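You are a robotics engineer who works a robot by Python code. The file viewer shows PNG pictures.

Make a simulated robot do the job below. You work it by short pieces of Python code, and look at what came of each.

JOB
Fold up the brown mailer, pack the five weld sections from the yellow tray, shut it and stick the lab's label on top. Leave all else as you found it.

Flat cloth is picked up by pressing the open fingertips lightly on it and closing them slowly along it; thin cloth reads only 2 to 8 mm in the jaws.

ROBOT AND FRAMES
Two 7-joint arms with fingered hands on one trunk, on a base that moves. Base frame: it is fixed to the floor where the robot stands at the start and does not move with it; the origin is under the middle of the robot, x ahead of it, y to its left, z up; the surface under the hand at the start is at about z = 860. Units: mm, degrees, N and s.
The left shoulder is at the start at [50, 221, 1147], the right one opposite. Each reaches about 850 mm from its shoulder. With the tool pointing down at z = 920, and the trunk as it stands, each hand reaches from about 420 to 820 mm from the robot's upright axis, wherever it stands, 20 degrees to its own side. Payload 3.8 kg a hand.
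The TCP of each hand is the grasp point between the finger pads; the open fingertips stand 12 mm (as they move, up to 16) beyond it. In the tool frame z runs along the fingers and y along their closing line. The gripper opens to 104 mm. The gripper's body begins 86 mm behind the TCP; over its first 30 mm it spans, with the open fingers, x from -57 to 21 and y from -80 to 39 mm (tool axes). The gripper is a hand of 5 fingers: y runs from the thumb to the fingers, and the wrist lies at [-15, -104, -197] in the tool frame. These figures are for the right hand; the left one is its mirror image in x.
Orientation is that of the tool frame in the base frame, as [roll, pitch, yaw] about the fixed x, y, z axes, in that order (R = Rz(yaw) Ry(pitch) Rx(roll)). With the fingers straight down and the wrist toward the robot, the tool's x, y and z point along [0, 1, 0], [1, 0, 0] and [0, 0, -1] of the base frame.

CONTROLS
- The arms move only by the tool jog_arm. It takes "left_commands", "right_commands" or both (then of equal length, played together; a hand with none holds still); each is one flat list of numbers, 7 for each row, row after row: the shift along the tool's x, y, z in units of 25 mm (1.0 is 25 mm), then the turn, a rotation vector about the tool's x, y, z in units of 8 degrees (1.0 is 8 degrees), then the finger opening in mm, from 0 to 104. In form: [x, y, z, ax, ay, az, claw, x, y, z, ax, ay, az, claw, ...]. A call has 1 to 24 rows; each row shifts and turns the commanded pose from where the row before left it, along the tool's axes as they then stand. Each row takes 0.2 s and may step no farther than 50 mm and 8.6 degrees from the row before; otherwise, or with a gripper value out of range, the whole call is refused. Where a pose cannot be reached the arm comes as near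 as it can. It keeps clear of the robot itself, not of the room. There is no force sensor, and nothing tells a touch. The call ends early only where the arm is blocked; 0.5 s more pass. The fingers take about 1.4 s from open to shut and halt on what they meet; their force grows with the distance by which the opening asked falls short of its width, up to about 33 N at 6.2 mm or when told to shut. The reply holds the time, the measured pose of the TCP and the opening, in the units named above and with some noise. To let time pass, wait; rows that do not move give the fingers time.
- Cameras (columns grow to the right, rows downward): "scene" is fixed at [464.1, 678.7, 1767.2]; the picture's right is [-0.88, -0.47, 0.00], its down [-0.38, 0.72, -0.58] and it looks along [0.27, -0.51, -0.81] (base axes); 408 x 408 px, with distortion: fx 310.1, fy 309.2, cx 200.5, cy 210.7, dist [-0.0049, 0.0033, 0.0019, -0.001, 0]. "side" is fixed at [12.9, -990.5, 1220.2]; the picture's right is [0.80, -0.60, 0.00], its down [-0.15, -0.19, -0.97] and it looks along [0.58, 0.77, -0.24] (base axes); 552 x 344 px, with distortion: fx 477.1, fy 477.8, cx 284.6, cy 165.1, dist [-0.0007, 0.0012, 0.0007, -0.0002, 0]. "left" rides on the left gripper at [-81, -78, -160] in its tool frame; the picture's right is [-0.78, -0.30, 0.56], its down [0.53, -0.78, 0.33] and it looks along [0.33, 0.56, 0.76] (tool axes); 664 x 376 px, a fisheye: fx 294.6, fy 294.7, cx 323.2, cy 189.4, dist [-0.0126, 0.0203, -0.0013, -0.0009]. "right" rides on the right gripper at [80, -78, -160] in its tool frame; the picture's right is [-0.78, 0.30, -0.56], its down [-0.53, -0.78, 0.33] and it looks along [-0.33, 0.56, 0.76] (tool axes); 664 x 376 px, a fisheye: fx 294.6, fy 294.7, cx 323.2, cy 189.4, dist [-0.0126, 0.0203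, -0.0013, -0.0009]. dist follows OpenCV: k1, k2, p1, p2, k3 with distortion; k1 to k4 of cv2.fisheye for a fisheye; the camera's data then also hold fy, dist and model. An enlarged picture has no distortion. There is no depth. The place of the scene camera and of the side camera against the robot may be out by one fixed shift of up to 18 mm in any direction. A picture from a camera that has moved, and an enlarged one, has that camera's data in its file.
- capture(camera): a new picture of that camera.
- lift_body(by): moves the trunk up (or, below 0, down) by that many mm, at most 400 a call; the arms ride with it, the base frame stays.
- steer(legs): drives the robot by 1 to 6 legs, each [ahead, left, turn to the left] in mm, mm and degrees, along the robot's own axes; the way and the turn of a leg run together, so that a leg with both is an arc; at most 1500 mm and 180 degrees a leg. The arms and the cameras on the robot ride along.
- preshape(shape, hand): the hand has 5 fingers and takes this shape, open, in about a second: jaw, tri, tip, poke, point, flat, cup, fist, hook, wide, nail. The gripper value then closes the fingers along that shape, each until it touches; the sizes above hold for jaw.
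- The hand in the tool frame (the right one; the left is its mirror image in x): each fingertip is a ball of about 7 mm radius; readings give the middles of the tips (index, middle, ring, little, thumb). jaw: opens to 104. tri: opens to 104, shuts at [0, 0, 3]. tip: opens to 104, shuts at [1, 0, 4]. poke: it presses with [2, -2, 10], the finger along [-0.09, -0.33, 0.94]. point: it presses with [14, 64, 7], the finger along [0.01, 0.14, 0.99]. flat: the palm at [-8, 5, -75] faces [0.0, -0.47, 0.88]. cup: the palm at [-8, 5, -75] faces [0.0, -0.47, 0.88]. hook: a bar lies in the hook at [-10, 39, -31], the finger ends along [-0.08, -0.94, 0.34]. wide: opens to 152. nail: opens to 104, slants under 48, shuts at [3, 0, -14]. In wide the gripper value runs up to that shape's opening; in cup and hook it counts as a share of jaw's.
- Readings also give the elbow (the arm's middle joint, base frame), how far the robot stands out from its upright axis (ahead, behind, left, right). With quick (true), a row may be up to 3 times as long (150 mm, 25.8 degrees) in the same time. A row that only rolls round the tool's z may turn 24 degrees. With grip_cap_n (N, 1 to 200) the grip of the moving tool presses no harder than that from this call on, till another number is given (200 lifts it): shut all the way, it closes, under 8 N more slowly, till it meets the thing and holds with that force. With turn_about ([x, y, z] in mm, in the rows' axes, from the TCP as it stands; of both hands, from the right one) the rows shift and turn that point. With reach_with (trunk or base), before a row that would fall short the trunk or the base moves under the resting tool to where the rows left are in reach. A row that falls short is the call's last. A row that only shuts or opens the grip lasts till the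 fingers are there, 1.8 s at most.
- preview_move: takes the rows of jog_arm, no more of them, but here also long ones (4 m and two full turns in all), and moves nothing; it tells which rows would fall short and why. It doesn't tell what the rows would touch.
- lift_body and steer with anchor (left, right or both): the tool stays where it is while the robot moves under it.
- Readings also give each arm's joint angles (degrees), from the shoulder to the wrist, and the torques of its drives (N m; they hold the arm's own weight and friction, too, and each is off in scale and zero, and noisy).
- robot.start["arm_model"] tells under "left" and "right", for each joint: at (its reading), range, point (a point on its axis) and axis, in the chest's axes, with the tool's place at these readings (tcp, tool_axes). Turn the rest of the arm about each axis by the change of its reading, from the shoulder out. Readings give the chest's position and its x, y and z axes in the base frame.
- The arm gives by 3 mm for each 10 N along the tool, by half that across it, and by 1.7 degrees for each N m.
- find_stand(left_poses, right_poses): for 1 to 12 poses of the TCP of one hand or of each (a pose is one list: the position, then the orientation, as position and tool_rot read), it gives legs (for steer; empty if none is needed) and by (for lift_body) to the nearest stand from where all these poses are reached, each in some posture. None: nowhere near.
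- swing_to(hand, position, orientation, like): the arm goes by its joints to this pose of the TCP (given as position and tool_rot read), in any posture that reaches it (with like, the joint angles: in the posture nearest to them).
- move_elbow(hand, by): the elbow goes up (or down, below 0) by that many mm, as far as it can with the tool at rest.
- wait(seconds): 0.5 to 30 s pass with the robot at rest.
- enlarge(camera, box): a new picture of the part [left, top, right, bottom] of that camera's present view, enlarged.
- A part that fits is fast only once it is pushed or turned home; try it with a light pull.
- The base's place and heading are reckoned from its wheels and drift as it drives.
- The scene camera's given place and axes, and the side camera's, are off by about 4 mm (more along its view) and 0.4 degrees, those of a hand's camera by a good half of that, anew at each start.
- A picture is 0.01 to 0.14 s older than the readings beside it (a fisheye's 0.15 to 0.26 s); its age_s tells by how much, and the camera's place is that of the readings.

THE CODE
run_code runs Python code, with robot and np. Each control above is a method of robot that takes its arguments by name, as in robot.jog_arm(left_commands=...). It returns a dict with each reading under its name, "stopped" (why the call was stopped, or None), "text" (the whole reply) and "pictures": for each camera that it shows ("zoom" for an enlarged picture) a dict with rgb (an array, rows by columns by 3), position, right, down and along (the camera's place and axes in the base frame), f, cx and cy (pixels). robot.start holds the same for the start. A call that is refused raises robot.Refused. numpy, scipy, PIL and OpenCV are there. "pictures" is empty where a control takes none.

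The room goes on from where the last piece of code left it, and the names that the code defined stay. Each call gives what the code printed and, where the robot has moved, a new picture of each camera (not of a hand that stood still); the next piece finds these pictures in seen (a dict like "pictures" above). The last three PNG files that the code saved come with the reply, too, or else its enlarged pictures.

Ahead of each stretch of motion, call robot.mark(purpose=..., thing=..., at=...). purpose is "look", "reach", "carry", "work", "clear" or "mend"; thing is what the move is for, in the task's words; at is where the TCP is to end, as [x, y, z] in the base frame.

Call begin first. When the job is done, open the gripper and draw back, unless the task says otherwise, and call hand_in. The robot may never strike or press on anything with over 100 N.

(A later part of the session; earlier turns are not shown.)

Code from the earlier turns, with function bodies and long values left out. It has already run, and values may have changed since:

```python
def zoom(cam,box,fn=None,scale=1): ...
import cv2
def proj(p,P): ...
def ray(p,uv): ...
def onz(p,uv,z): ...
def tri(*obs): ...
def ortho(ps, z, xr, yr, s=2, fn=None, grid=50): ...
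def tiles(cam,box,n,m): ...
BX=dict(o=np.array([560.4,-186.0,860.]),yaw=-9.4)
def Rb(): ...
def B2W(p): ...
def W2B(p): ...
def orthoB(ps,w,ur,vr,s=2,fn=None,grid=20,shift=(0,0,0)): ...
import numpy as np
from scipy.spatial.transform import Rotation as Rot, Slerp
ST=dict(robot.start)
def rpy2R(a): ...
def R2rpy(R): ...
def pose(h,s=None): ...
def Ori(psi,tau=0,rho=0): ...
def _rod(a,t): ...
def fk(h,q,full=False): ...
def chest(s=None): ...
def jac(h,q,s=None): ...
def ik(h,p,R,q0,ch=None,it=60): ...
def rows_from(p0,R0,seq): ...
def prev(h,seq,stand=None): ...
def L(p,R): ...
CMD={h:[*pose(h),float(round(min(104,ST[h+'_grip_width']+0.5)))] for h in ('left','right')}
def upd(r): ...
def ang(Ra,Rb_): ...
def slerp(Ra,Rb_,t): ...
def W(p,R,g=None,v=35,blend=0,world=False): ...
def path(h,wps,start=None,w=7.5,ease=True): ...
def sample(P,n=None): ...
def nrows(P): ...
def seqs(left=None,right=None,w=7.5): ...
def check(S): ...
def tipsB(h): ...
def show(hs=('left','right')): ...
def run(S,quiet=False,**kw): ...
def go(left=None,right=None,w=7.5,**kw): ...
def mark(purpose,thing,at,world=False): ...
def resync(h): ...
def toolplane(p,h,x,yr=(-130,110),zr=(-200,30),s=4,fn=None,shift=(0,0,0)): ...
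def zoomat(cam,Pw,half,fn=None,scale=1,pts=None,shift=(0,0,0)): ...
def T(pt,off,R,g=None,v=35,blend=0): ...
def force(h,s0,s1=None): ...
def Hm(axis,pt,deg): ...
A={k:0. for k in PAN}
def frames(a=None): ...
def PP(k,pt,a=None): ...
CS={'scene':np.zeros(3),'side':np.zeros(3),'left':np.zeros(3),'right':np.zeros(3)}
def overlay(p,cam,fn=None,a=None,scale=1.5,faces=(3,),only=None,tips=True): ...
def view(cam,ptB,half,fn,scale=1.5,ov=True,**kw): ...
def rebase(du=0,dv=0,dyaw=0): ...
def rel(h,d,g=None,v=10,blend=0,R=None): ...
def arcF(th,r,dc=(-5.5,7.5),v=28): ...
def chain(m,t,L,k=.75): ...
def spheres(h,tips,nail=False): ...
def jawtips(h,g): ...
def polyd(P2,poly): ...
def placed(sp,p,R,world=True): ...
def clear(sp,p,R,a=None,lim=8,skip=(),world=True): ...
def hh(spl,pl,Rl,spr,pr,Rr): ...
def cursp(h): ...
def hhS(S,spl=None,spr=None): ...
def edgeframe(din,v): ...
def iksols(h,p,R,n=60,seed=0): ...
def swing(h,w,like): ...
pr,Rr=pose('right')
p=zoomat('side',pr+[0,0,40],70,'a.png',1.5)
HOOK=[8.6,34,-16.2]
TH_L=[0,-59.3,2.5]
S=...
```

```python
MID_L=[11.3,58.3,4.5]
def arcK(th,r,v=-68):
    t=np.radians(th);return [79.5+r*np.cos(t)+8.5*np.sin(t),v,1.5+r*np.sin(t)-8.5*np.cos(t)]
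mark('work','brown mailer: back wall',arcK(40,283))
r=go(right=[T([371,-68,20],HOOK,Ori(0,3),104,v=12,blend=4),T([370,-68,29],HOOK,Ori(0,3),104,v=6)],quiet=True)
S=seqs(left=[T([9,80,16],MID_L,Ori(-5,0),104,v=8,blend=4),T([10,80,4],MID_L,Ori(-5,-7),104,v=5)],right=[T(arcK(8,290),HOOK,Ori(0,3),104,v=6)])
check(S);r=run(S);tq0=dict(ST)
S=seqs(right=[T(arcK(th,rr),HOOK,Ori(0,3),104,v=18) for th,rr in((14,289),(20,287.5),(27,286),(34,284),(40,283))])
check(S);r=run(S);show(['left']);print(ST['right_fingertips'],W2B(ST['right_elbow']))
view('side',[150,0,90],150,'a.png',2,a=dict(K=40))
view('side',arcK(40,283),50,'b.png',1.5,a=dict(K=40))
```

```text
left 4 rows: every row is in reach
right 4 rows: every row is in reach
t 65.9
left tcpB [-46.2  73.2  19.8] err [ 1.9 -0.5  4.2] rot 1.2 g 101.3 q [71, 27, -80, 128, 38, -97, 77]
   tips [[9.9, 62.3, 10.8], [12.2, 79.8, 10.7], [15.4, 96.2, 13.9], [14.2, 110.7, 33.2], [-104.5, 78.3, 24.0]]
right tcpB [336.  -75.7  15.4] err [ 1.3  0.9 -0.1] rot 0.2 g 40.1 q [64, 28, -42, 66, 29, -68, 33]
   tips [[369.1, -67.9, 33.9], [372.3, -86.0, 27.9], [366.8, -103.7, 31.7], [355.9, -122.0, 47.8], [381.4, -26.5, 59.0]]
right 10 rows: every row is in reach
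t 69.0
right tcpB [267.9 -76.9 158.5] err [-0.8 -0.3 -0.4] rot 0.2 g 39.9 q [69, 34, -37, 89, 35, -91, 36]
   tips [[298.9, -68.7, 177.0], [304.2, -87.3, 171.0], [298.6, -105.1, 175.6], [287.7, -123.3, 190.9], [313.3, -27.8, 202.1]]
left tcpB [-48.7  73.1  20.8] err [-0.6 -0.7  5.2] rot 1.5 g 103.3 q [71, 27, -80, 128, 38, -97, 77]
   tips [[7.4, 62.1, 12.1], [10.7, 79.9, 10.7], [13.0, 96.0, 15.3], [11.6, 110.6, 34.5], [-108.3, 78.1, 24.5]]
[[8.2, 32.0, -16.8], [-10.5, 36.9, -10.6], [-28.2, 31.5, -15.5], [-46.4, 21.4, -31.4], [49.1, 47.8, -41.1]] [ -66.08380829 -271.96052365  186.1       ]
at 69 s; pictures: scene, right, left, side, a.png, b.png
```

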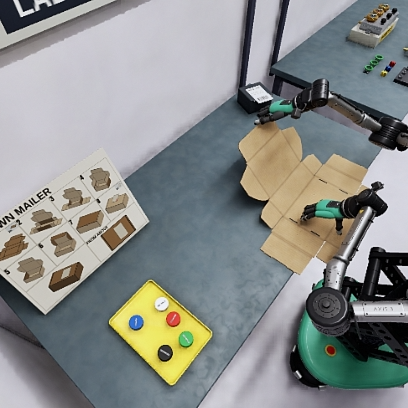

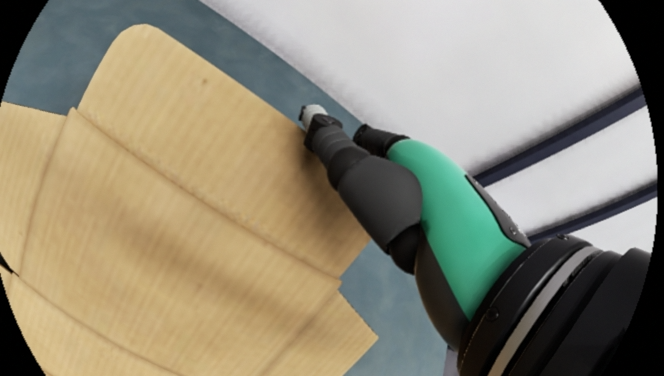

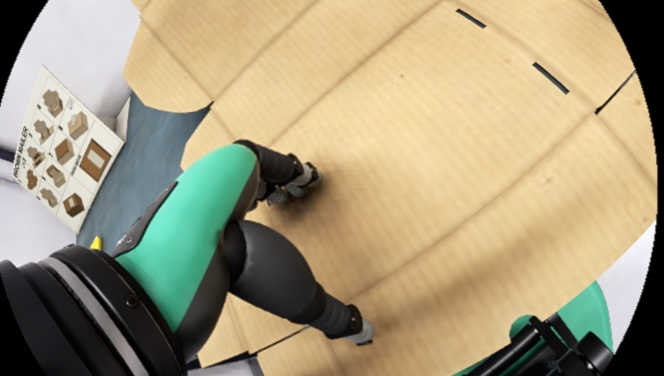

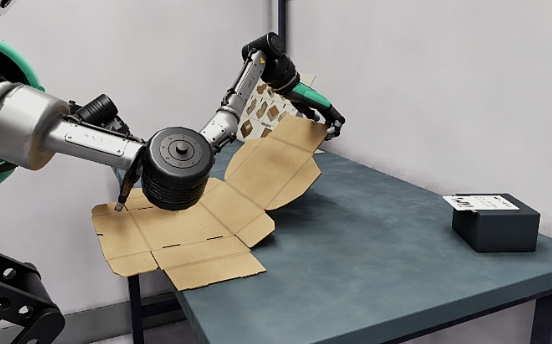

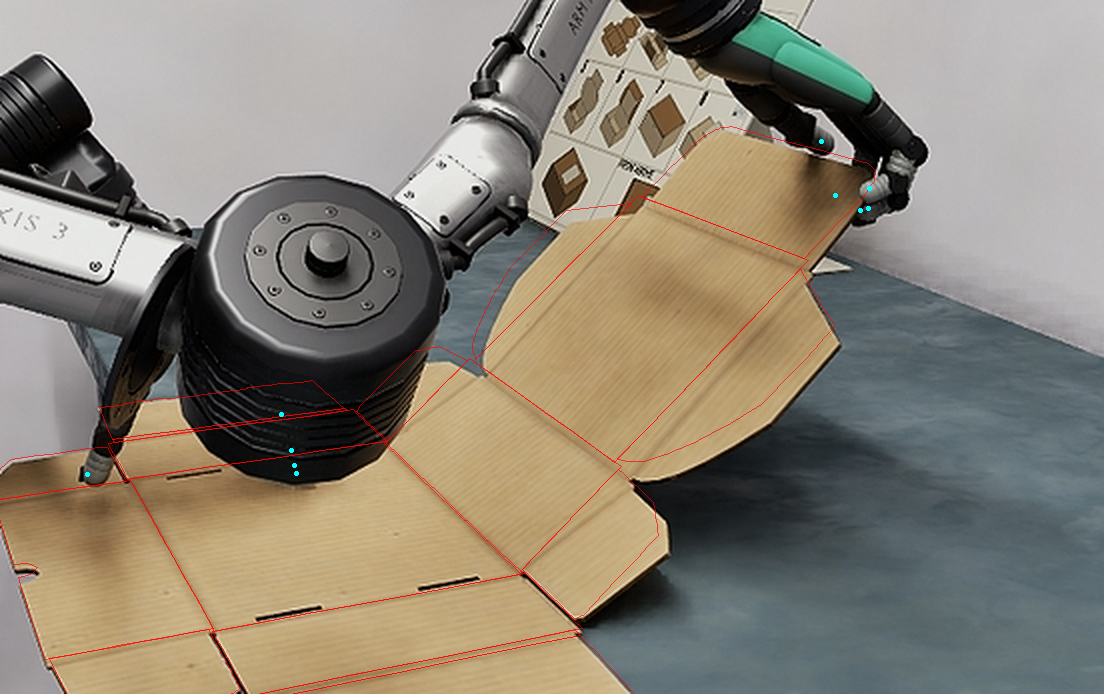

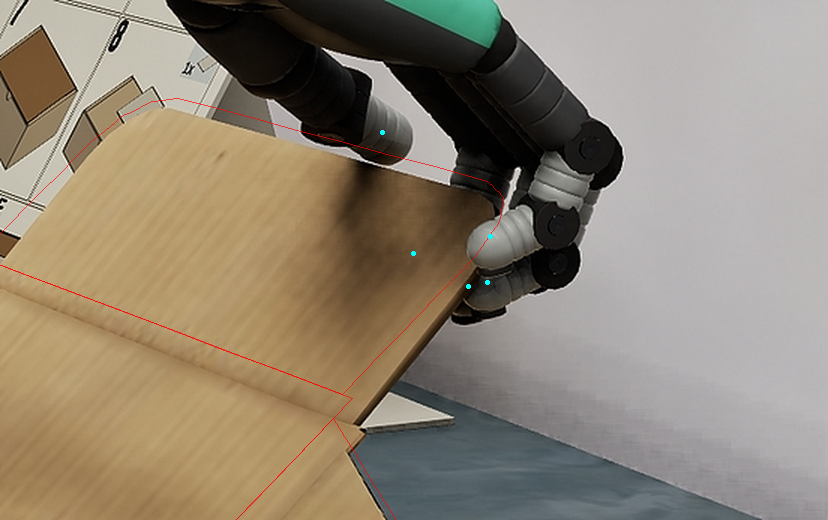

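```python
from scipy.optimize import least_squares
def fit(obs,free,apply=False):
    "obs: (pic,cam,(px,py),scale,panel,(u,v,z)); free: names of angles or du,dv,dyaw"
    def res(x):
        a={k:v for k,v in zip(free,x) if k in A};e={k:v for k,v in zip(free,x) if k not in A};F=frames(a);out=[]
        Rz=Rot.from_euler('z',e.get('dyaw',0),degrees=True).as_matrix();d=np.array([e.get('du',0),e.get('dv',0),e.get('dz',0)])
        for p,cam,uv,s,k,pt in obs:
            X=B2W(Rz@(F[k]@np.r_[pt,1])[:3]+d)+CS[cam];out+=list((proj(p,X)[0]+.5)*s-uv)
        return out
    r=least_squares(res,[A.get(k,0) for k in free]);o={k:round(float(v),1) for k,v in zip(free,r.x)}
    print(o,'res px',np.round(r.fun).astype(int).tolist())
    if apply:
        A.update({k:v for k,v in o.items() if k in A})
        if any(k in o for k in('du','dv','dyaw')): rebase(o.get('du',0),o.get('dv',0),o.get('dyaw',0))
    return o
S=seqs(right=[T(arcK(th,rr),HOOK,Ori(0,3),104,v=20) for th,rr in((47,283),(55,282),(62,282),(70,282))])
check(S);r=run(S);show(['left'])
pa=view('side',[120,0,140],170,'a.png',2,a=dict(K=62,lid=8,tuck=4))
view('side',arcK(70,283),50,'b.png',1.5,a=dict(K=62,lid=8,tuck=4))
print(W2B([*ST['robot x, y, heading'][:2],860]),ST['robot x, y, heading'])
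```

```text
right 9 rows: every row is in reach
t 71.3
right tcpB [152.5 -77.7 246.9] err [ 1.6 -1.1  1.3] rot 0.2 g 40.0 q [76, 44, -36, 112, 48, -109, 49]
   tips [[183.5, -69.4, 265.4], [188.8, -88.1, 259.4], [183.2, -105.8, 264.0], [172.4, -124.1, 279.3], [197.9, -28.5, 290.5]]
left tcpB [-48.9  72.8  20.7] err [-0.8 -0.9  5.1] rot 1.3 g 103.3 q [71, 27, -80, 128, 38, -97, 77]
   tips [[7.2, 62.0, 11.8], [10.4, 79.8, 10.4], [12.7, 95.9, 15.0], [11.4, 110.4, 34.2], [-108.5, 77.8, 24.6]]
[-408.29627099   38.64784773    0.        ] [0.2, -1.7, -0.1]
at 71 s; pictures: scene, right, side, a.png, b.png
```

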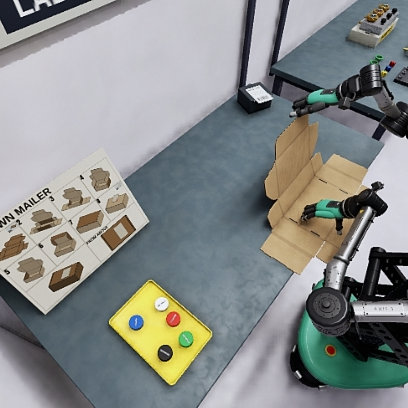

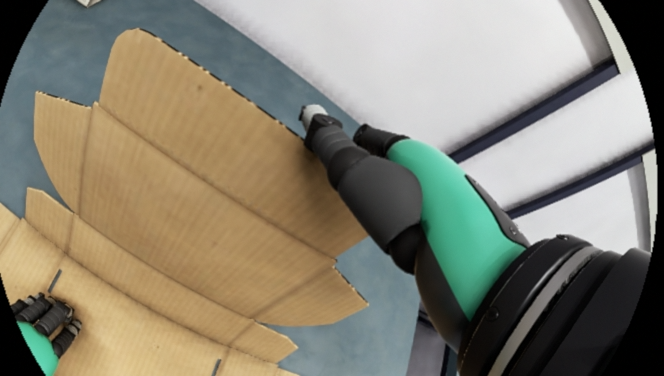

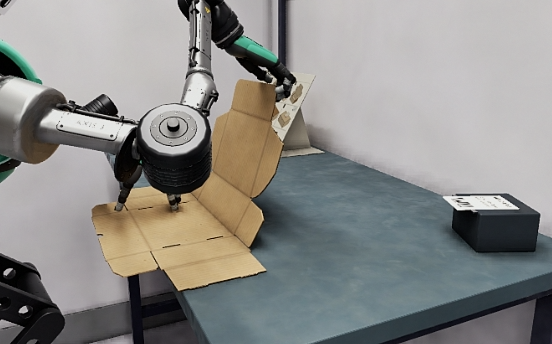

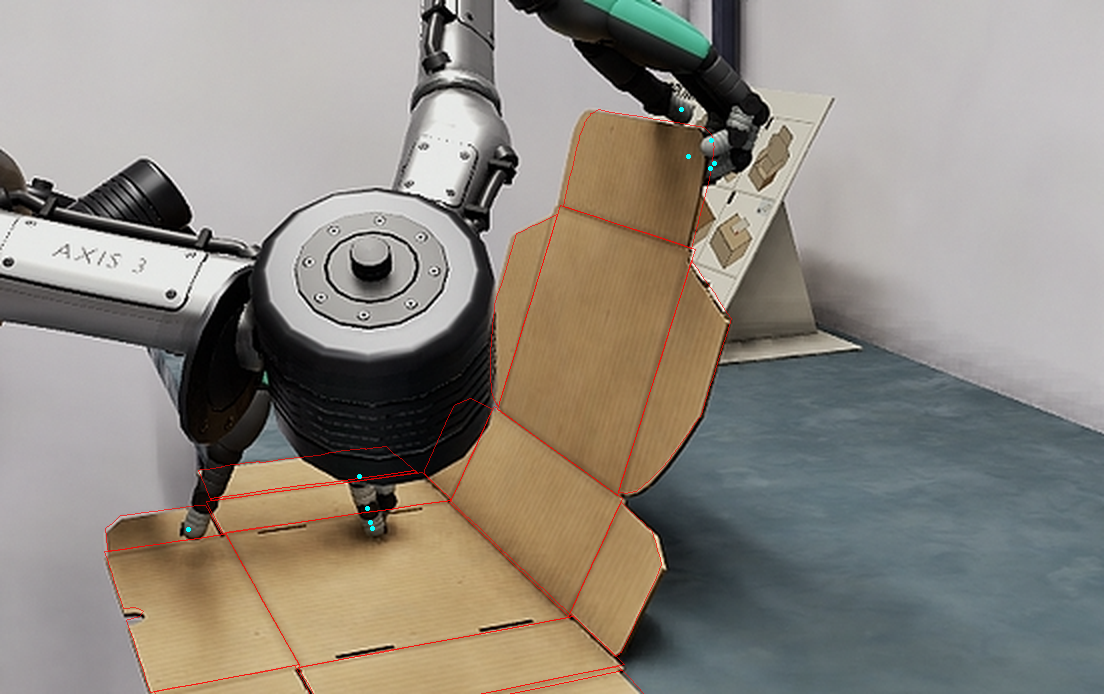

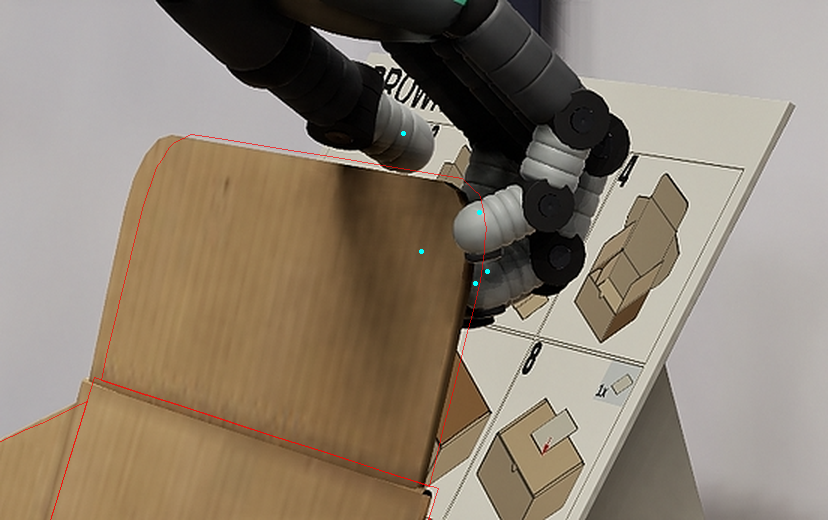

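```python
A.update(K=61.5,lid=8.5,tuck=6)
mark('work','brown mailer: back wall',W2B(CMD['right'][0]))
r=upd(robot.steer(legs=[[-120,-28,-10.1]],anchor='both'));print(r['stopped'],ST['robot x, y, heading'],W2B([*ST['robot x, y, heading'][:2],860]),ST['chest position']);show()
pa=view('side',[120,0,140],170,'a.png',2)
overlay(robot.capture(camera='left')['pictures']['left'],'left','b.png',scale=1.6)
```

```text
None [-115.6, -20.1, -9.9] [-5.19007763e+02  3.22356155e-02  0.00000000e+00] [-107.4, -20.6, 1154.0]
left tcpB [-42.6  73.   21.6] err [ 5.5 -0.7  6. ] rot 0.9 g 103.3 q [72, 41, -73, 117, 44, -86, 66]
   tips [[13.4, 62.0, 12.4], [17.5, 79.0, 10.9], [19.0, 96.0, 15.3], [17.8, 110.6, 34.5], [-102.2, 78.2, 25.8]]
right tcpB [154.5 -78.6 245.5] err [ 3.6 -2.  -0.1] rot 0.5 g 40.0 q [91, 14, -48, 67, 39, -91, 35]
   tips [[185.6, -70.2, 263.8], [190.9, -88.9, 257.9], [186.0, -106.6, 262.2], [174.6, -124.8, 278.0], [200.0, -29.2, 288.6]]
at 74 s; pictures: scene, right, left, side, a.png, b.png
```

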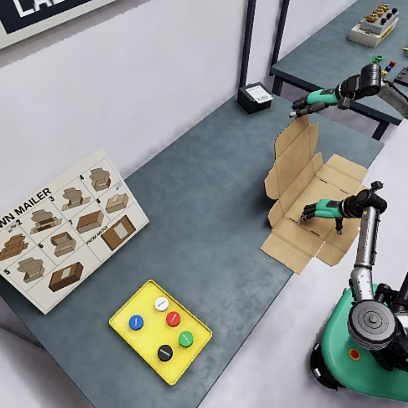

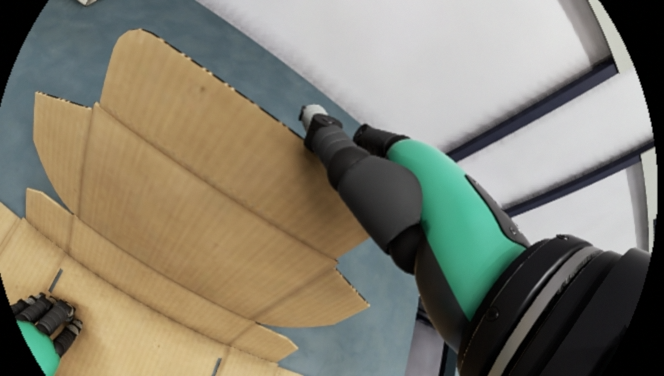

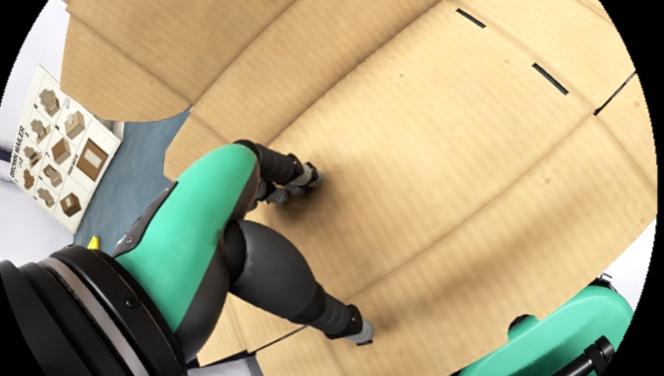

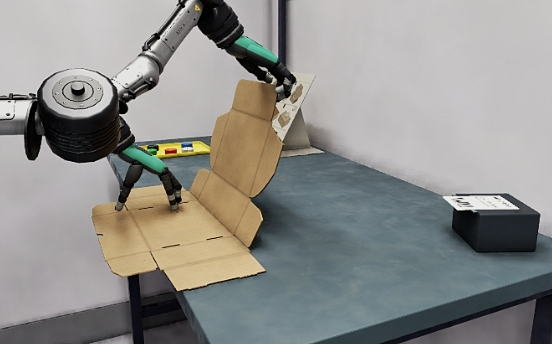

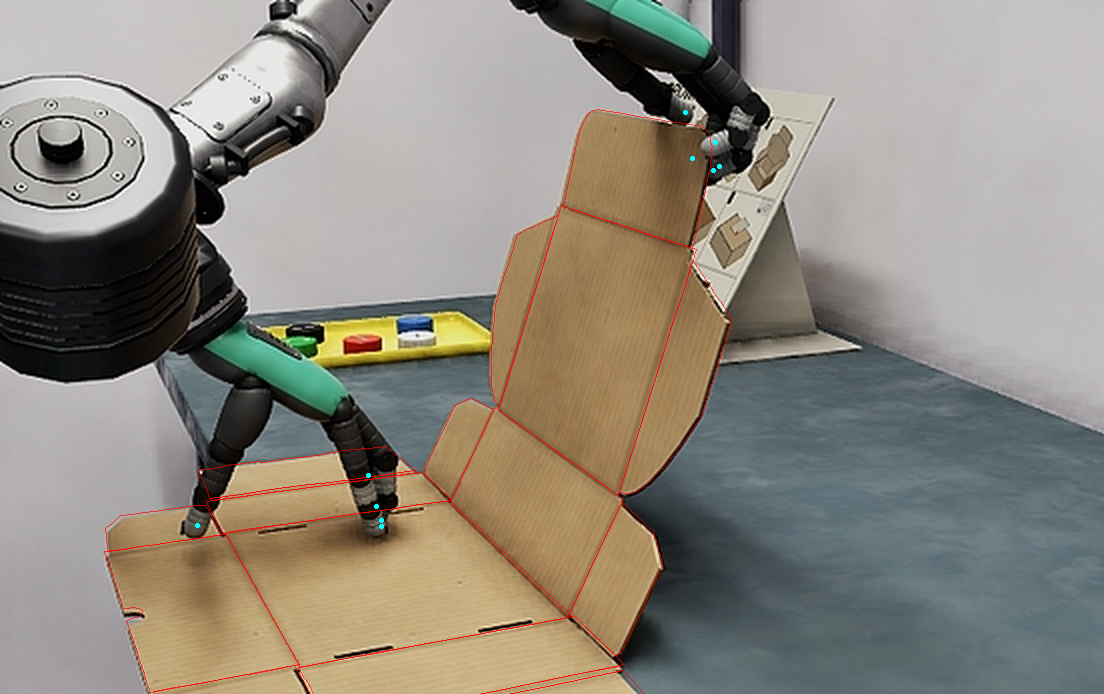

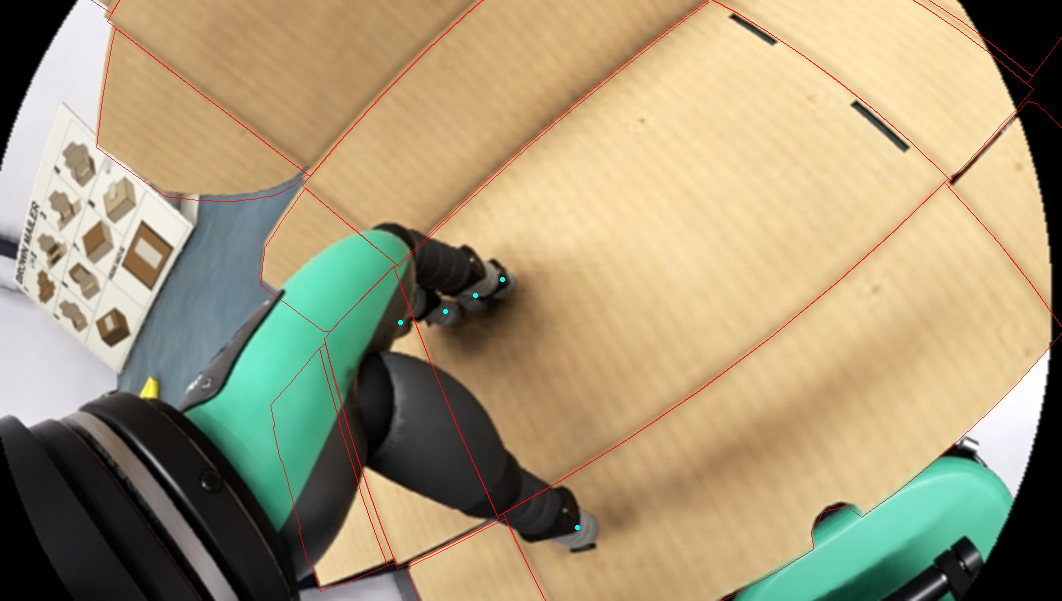

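```python
def slots(cam,z=2.0,verbose=True,which=None):
    out={}
    for u,v in which or[(42,116.9),(-42,116.9),(42,-116.9),(-42,-116.9)]:
        c=robot.capture(camera=cam)['pictures'][cam];X=B2W([u,v,z])+CS[cam];uv=proj(c,X)[0];h,w=c['rgb'].shape[:2]
        if not(8<uv[0]<w-8 and 5<uv[1]<h-5): continue
        p=zoomat(cam,X,60 if cam in('left','right') else 35)
        im=np.array(orthoB(p,z,[u-26,u+26],[v-12,v+12],4,grid=0,shift=CS[cam])).astype(float)
        g=im[...,0]-im[...,2]*0.6;med=np.median(g);m=(g<med*0.5).astype(np.uint8)
        n,lab,stt,cen=cv2.connectedComponentsWithStats(m)
        for i in range(1,n):
            if 105<stt[i,3]<150 and 8<stt[i,2]<34:
                out[(u,v)]=(round(u+26-(cen[i,1]+.5)/4,1),round(v+12-(cen[i,0]+.5)/4,1))
    if verbose: print(cam,{k:(round(a[0]-k[0],1),round(a[1]-k[1],1)) for k,a in out.items()})
    return out
for cam in('left','right','side','scene'): slots(cam)
```

```text
left {(42, -116.9): (np.float64(0.6), np.float64(-3.9)), (-42, -116.9): (np.float64(-0.1), np.float64(-3.1))}
right {(42, 116.9): (np.float64(0.9), np.float64(-3.0)), (42, -116.9): (np.float64(2.1), np.float64(-2.8))}
side {(-42, 116.9): (np.float64(0.4), np.float64(-0.5)), (42, -116.9): (np.float64(-1.3), np.float64(-0.8)), (-42, -116.9): (np.float64(-0.5), np.float64(-0.5))}
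scene {(42, 116.9): (np.float64(-2.0), np.float64(-0.3)), (-42, 116.9): (np.float64(-2.0), np.float64(1.0)), (42, -116.9): (np.float64(-5.0), np.float64(-2.7)), (-42, -116.9): (np.float64(-5.2), np.float64(-1.3))}
at 74 s; pictures: 254_zoom.png, 257_zoom.png, 260_zoom.png
```

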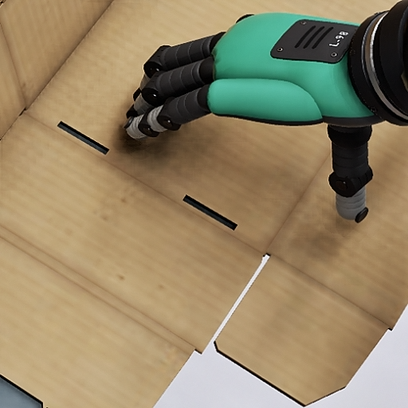

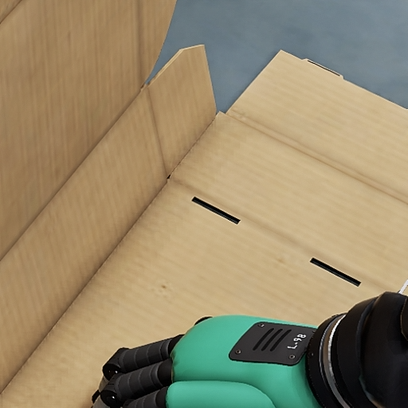

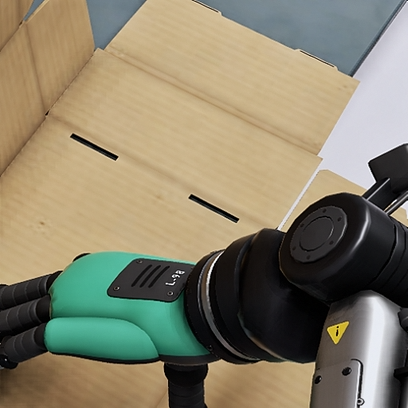

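```python
rebase(1,-3,0);CS['side']=CS['side']+Rb()@[-1.5,2.4,0];CS['scene']=CS['scene']+Rb()@[-4.5,2.2,0]
CMD['left'][0]=CMD['left'][0]+Rb()@[5,0,0];CMD['right'][0]=CMD['right'][0]+Rb()@[3,-1.5,0]
mark('work','brown mailer: back wall',arcK(107,282))
S=seqs(right=[T(arcK(th,282,-67),HOOK,Ori(0,t),104,v=20) for th,t in((78,5),(86,7),(93,9),(100,10),(107,10))])
check(S);print(hhS(S));print(clear(cursp('left'),*pose('left'),a=dict(K=100),lim=25,skip=('base','F','oL')))
r=run(S);show(['left'])
pa=view('side',[60,0,150],170,'a.png',2,a=dict(K=98))
r=go(right=[T(arcK(th,284,-67),HOOK,Ori(0,10),104,v=25) for th in(99,91,82)])
pb=view('side',[60,0,150],170,'b.png',2,a=dict(K=86,lid=0,tuck=0))
```

```text
{'o': array([ 395.65239397, -115.16975268,  860.        ]), 'yaw': -10.2}
right 11 rows: every row is in reach
(115.4, 'cam', 'th1', 10)
{'z0:mid3': 3.9}
t 77.1
right tcpB [-22.4 -76.3 251.4] err [ 3.1 -0.7 -0.4] rot 0.4 g 40.0 q [86, 34, -51, 119, 47, -108, 62]
   tips [[6.4, -68.1, 273.3], [12.2, -86.8, 268.0], [4.6, -104.5, 271.9], [-6.5, -122.7, 285.9], [17.9, -27.2, 299.9]]
left tcpB [-43.9  76.2  20.5] err [ 0.1 -0.5  4.9] rot 1.0 g 102.9 q [72, 41, -72, 117, 44, -86, 66]
   tips [[12.1, 65.1, 11.4], [15.6, 81.9, 10.2], [17.7, 99.0, 14.3], [16.6, 113.7, 33.5], [-103.5, 81.4, 24.6]]
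t 78.8
right tcpB [100.3 -76.7 259.7] err [ 3.5 -1.1  0. ] rot 0.4 g 39.8 q [92, 27, -57, 91, 45, -92, 49]
   tips [[130.4, -68.2, 281.6], [134.9, -87.1, 276.5], [127.2, -104.8, 280.4], [116.1, -123.4, 293.2], [140.4, -27.3, 308.1]]
at 79 s; pictures: scene, right, side, a.png, b.png
```

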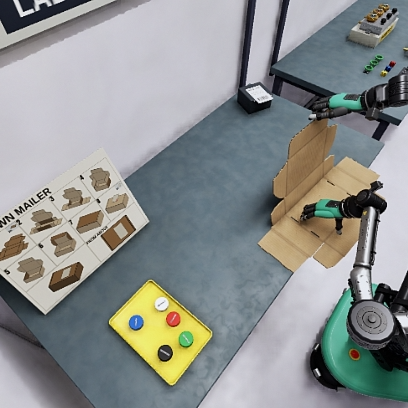

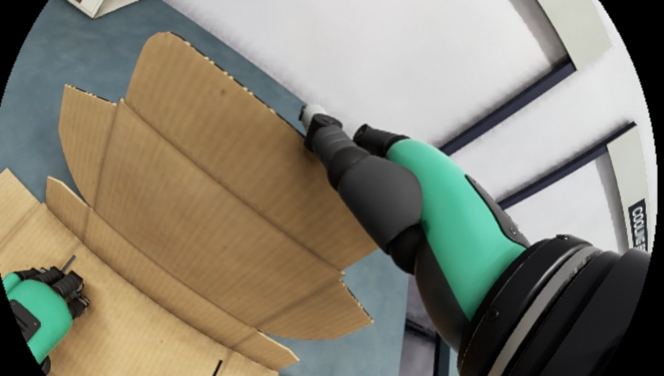

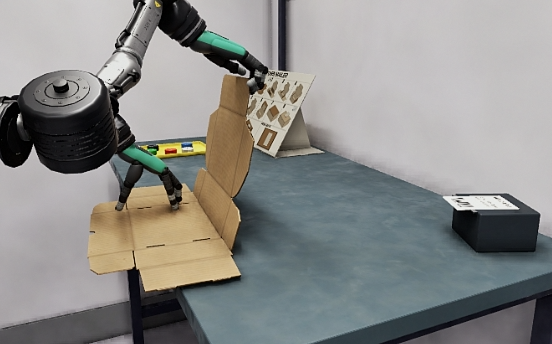

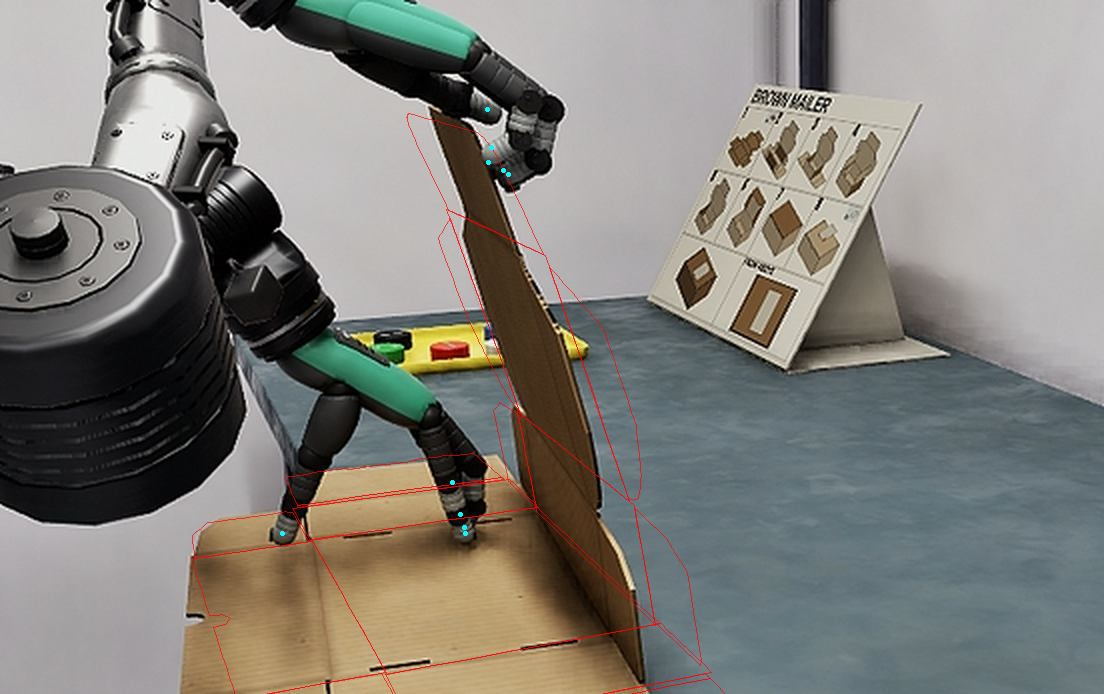

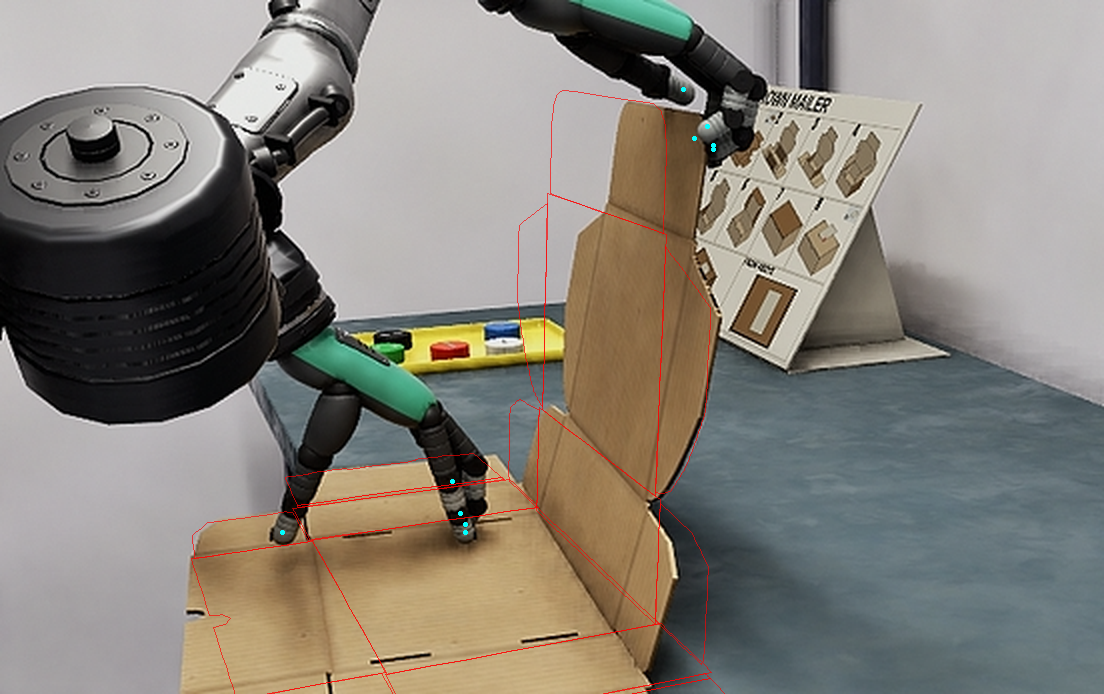

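```python
ob=[(pb,'side',(368,536),2,'base',(-42,116.9,2)),(pb,'side',(401,658),2,'base',(-42,-116.9,2)),(pb,'side',(550,637),2,'base',(42,-116.9,2)),
    (pb,'side',(646,505),2,'K',(156.7,-120.5,3)),(pb,'side',(566,414),2,'K',(156.7,120.5,3)),(pb,'side',(607,204),2,'lid',(311,112.5,3)),(pb,'side',(696,240),2,'lid',(311,-112.5,3)),(pb,'side',(578,232),2,'lid',(280.5,181,3)),(pb,'side',(626,101),2,'tuck',(381,92,3))]
o=fit(ob,['du','dv','dyaw','K','lid','tuck'],apply=True)
ob=[(pa,'side',(368,536),2,'base',(-42,116.9,2)),(pa,'side',(401,665),2,'base',(-42,-116.9,2)),(pa,'side',(550,645),2,'base',(42,-116.9,2)),
    (pa,'side',(598,510),2,'K',(156.7,-120.5,3)),(pa,'side',(518,407),2,'K',(156.7,120.5,3)),(pa,'side',(463,215),2,'lid',(311,112.5,3)),(pa,'side',(523,257),2,'lid',(311,-112.5,3)),(pa,'side',(431,108),2,'tuck',(381,92,3))]
fit(ob,['du','dv','dyaw','K','lid','tuck'])
for cam in('left','right','side','scene'): slots(cam)
view('side',[60,0,150],170,'a.png',2)
view('side',tipsB('right')[0],40,'b.png',1.5)
view('scene',[30,0,80],90,'c.png',2.5)
print(tipsB('right').round(1),tipsB('left').round(1))
```

```text
{'du': -12.7, 'dv': 7.8, 'dyaw': -6.4, 'K': 72.9, 'lid': 4.2, 'tuck': 3.9} res px [-1, -5, 1, 1, 0, 1, 1, 3, -1, -4, 0, -3, -1, 6, 1, -1, 0, 1]
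{'o': array([ 384.53437072, -105.24405074,  860.        ]), 'yaw': -16.6}
{'du': -1.4, 'dv': -8.2, 'dyaw': 0.3, 'K': 95.0, 'lid': 8.3, 'tuck': 2.4} res px [-3, -1, 1, 0, 2, -2, 0, 4, 4, 6, -2, -10, -2, -4, -1, -2]
left {(-42, -116.9): (np.float64(-3.2), np.float64(-10.9))}
right {(42, -116.9): (np.float64(1.1), np.float64(-7.3))}
side {(-42, 116.9): (np.float64(-0.2), np.float64(-8.0)), (42, -116.9): (np.float64(0.4), np.float64(0.3)), (-42, -116.9): (np.float64(0.3), np.float64(0.3))}
scene {(42, 116.9): (np.float64(0.3), np.float64(-8.2)), (-42, 116.9): (np.float64(0.6), np.float64(-7.0))}
[[ 150.7  -59.5  281.6]
 [ 157.2  -77.9  276.5]
 [ 151.6  -96.3  280.4]
 [ 142.6 -116.   293.2]
 [ 156.1  -17.8  308.1]] [[ 18.5  60.3  11.7]
 [ 20.8  77.6  12. ]
 [ 20.2  94.6  14.7]
 [ 17.3 109.   33.9]
 [-98.2  63.2  24.9]]
at 79 s; pictures: a.png, b.png, c.png
```

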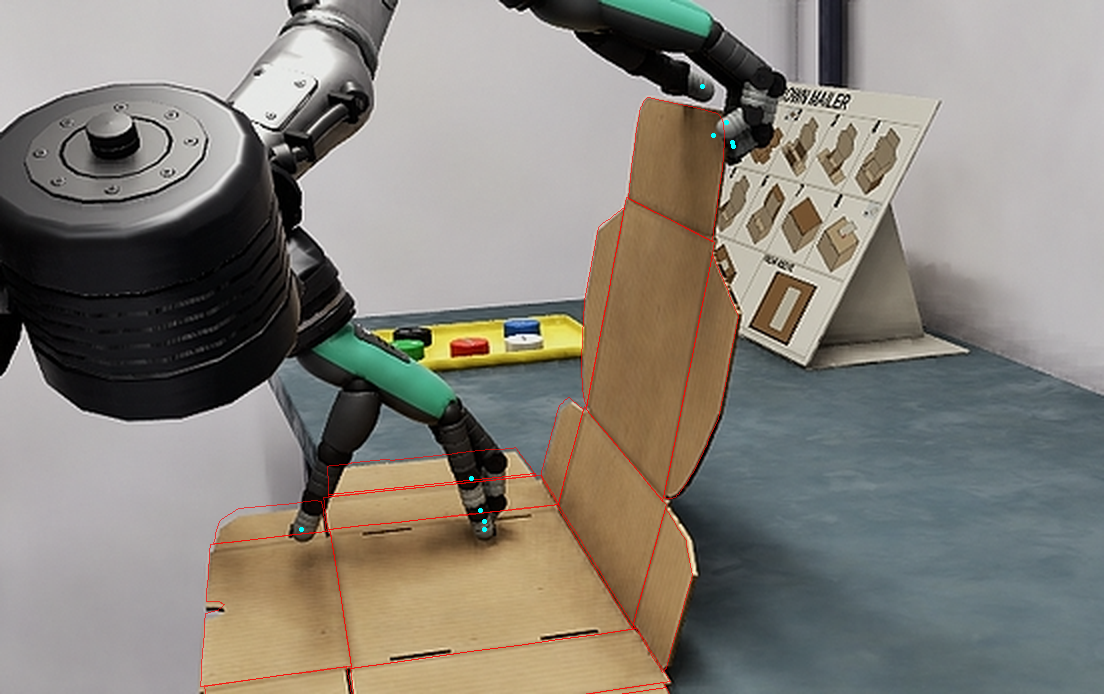

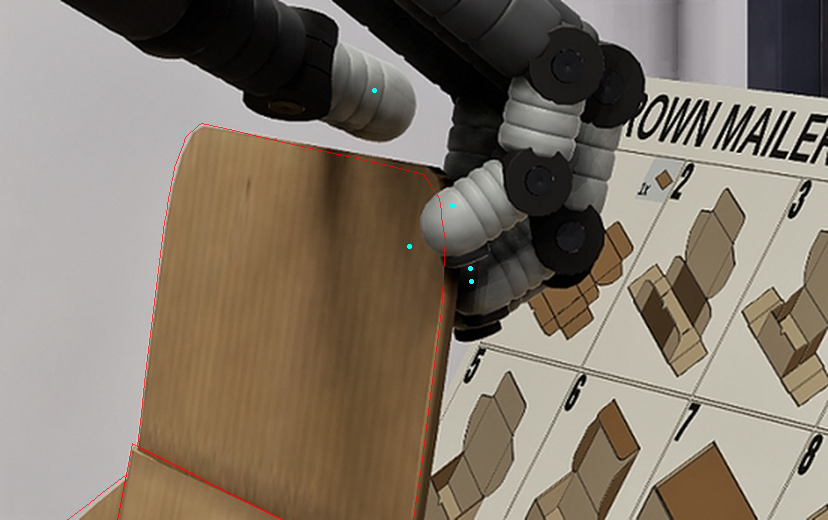

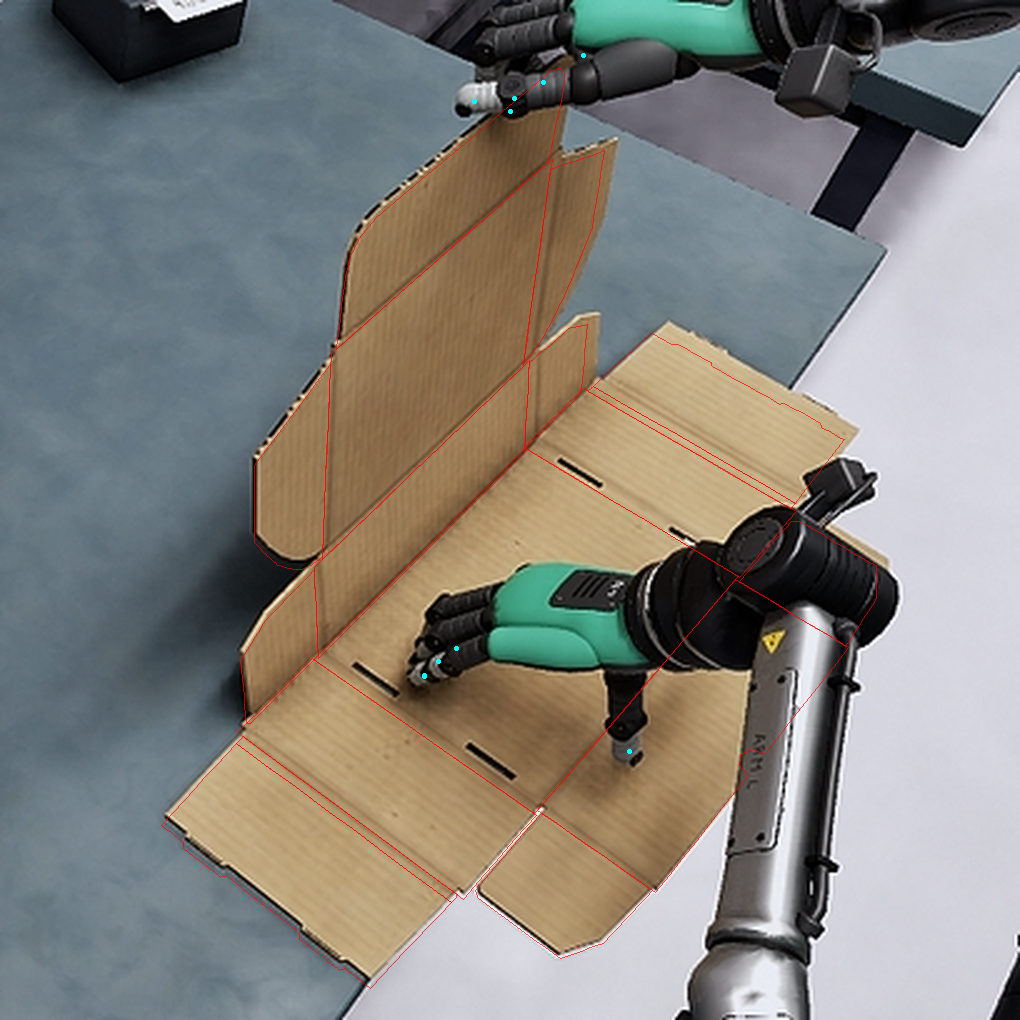

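```python
rebase(0,-7.8,0)
cur=W2B(CMD['right'][0]+CMD['right'][1]@HOOK);print(cur,np.degrees(np.arctan2(cur[2]-1.5,cur[0]-79.5)),np.hypot(cur[2]-1.5,cur[0]-79.5))
r=go(right=[T(arcK(th,283,-56),HOOK,Ori(3,8),104,v=20) for th in(70,61)])
pb=view('side',[100,0,150],170,'a.png',2,a=dict(K=60,lid=0,tuck=0))
view('side',tipsB('right')[0],40,'b.png',1.5,a=dict(K=60,lid=0,tuck=0))
```

```text
{'o': array([ 382.30600146, -112.71896682,  860.        ]), 'yaw': -16.6}
[147.60693638 -50.91231229 281.55316016] 76.33141695684925 288.2157651839172
t 81.2
right tcpB [196.1 -64.3 224.1] err [ 2.9  1.9 -0. ] rot 0.3 g 39.8 q [93, 20, -60, 70, 43, -83, 44]
   tips [[226.6, -53.9, 245.6], [231.8, -72.9, 239.6], [225.2, -90.9, 243.8], [215.3, -110.4, 258.0], [235.2, -12.9, 271.1]]
at 81 s; pictures: scene, right, side, a.png, b.png
```

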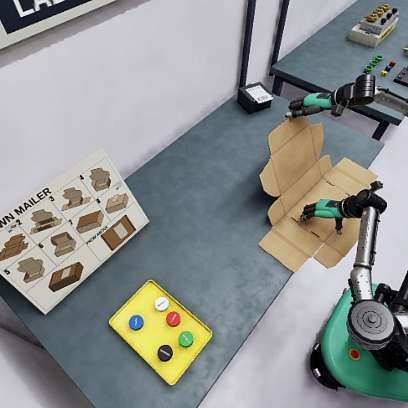

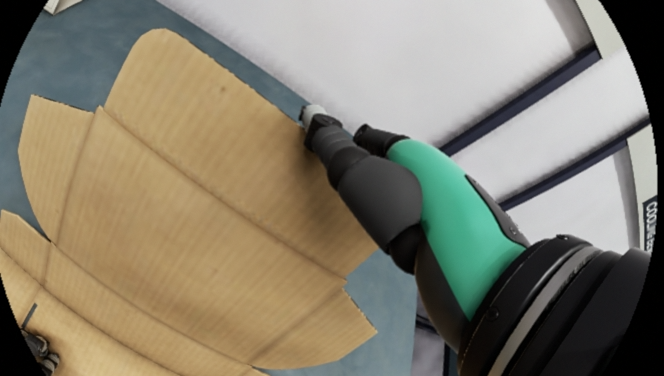

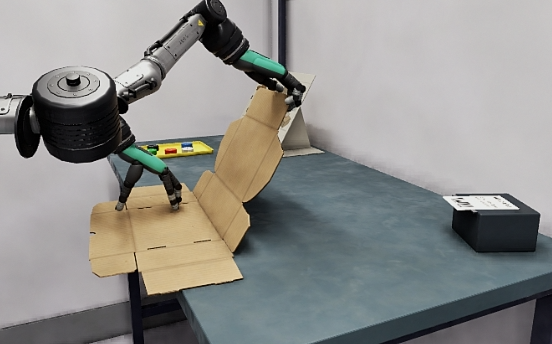

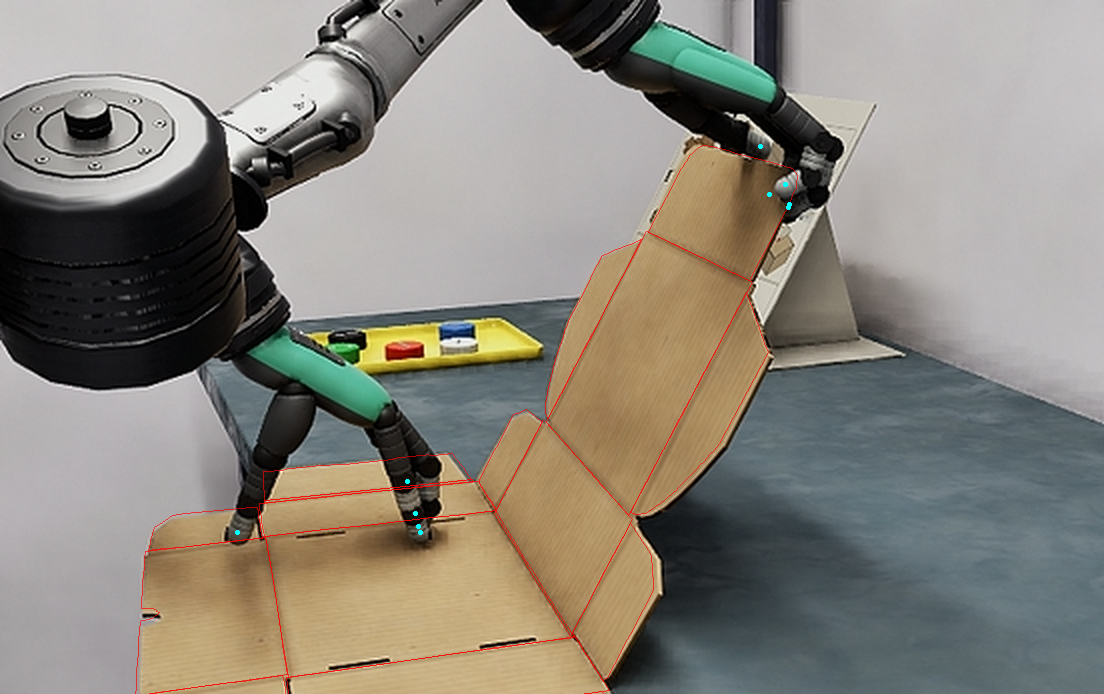

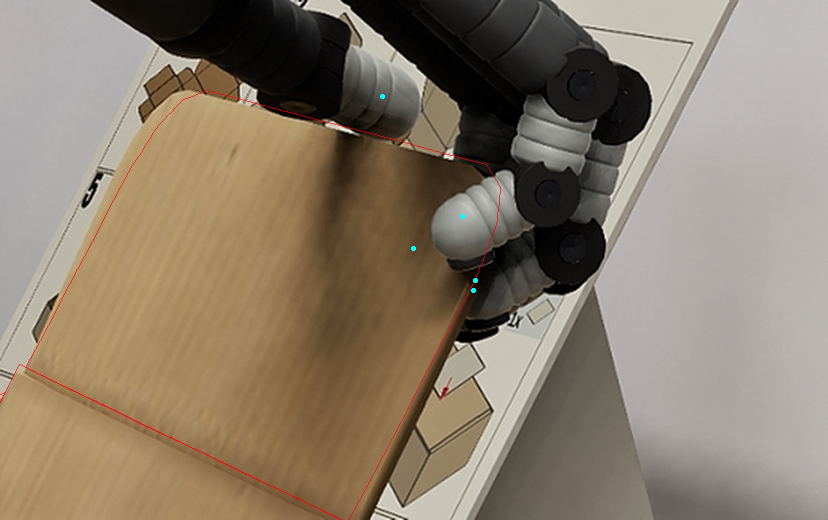

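```python
A.update(K=58,lid=2.5,tuck=3)
print(W2B([*ST['robot x, y, heading'][:2],860]),ST['robot x, y, heading'][2]-BX['yaw'])
def pseq(h,ws,back=0):
    hd=np.radians(ST['robot x, y, heading'][2]);d=back*np.array([np.cos(hd),np.sin(hd),0])
    r=robot.preview_move(**{h+'_commands':rows_from(CMD[h][0],CMD[h][1],[(w['p']+d,w['R'],50) for w in ws])})
    return r['text'].split('\n')[0][:200]
for back in(0,70):
  for v in(70,-58):
    for psi,tau in((6,25),(6,40),(30,25),(30,40),(50,30)):
        ws=[T(arcK(th,285,v),HOOK,Ori(6+(psi-6)*f,10+(tau-10)*f)) for th,f in((85,0),(100,.3),(115,.6),(125,.8),(135,1),(145,1),(155,1))]
        print(back,v,psi,tau,pseq('right',ws,back)[:120])
```

```text
[-503.51889032  -53.45853712    0.        ] 6.700000000000001
0 70 6 25 right hand would fall short: row 5, 6, 7 (row 5: the arm would meet the other arm; short by 49.0 mm and 3.0 degrees; the
0 70 6 40 right hand would fall short: row 4, 5, 6, 7 (row 4: the arm would meet the other arm; short by 18.0 mm and 2.0 degrees; 
0 70 30 25 right hand would fall short: row 5, 6, 7 (row 5: the arm would meet the other arm; short by 51.0 mm and 6.0 degrees; the
0 70 30 40 right hand would fall short: row 4, 5, 6, 7 (row 4: the arm would meet the other arm; short by 13.0 mm and 2.0 degrees; 
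0 70 50 30 right hand would fall short: row 4, 5, 6, 7 (row 4: the arm would meet the other arm; short by 7.0 mm and 2.0 degrees; t
0 -58 6 25 right hand would fall short: row 4, 5, 6, 7 (row 4: joint 4 at its end (1 is at the shoulder); short by 8.0 mm and 1.0 d
0 -58 6 40 right hand would fall short: row 4, 5, 6, 7 (row 4: joint 4 at its end (1 is at the shoulder); short by 34.0 mm and 4.0 
0 -58 30 25 right hand would fall short: row 4, 5, 6, 7 (row 4: joint 4 at its end (1 is at the shoulder); short by 22.0 mm and 3.0 
0 -58 30 40 right hand would fall short: row 4, 5, 6, 7 (row 4: joint 4 at its end (1 is at the shoulder); short by 45.0 mm and 7.0 
0 -58 50 30 right hand would fall short: row 4, 5, 6, 7 (row 4: joint 4 at its end (1 is at the shoulder); short by 20.0 mm and 4.0 
70 70 6 25 right hand would fall short: row 5, 6, 7 (row 5: the arm would meet the other arm; short by 30.0 mm and 2.0 degrees; the
70 70 6 40 right hand would fall short: row 5, 6, 7 (row 5: the arm would meet the other arm; short by 49.0 mm and 6.0 degrees; the
70 70 30 25 right hand would fall short: row 5, 6, 7 (row 5: the arm would meet the other arm; short by 21.0 mm and 2.0 degrees; the
70 70 30 40 right hand would fall short: row 5, 6, 7 (row 5: the arm would meet the other arm; short by 33.0 mm and 5.0 degrees; the
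70 70 50 30 right hand would fall short: row 5, 6, 7 (row 5: the arm would meet the other arm; short by 15.0 mm and 3.0 degrees; the
70 -58 6 25 right hand would fall short: row 6, 7 (row 6: joint 4 at its end (1 is at the shoulder); short by 37.0 mm and 0.0 degree
70 -58 6 40 right hand would fall short: row 5, 6, 7 (row 5: joint 4 at its end (1 is at the shoulder); short by 17.0 mm and 2.0 deg
70 -58 30 25 right hand would fall short: row 5, 6, 7 (row 5: joint 4 at its end (1 is at the shoulder); short by 6.0 mm and 1.0 degr
70 -58 30 40 right hand would fall short: row 5, 6, 7 (row 5: joint 4 at its end (1 is at the shoulder); short by 34.0 mm and 6.0 deg
70 -58 50 30 right hand would fall short: row 6, 7 (row 6: joint 4 at its end (1 is at the shoulder); short by 13.0 mm and 0.0 degree
at 81 s; pictures: scene, side
```

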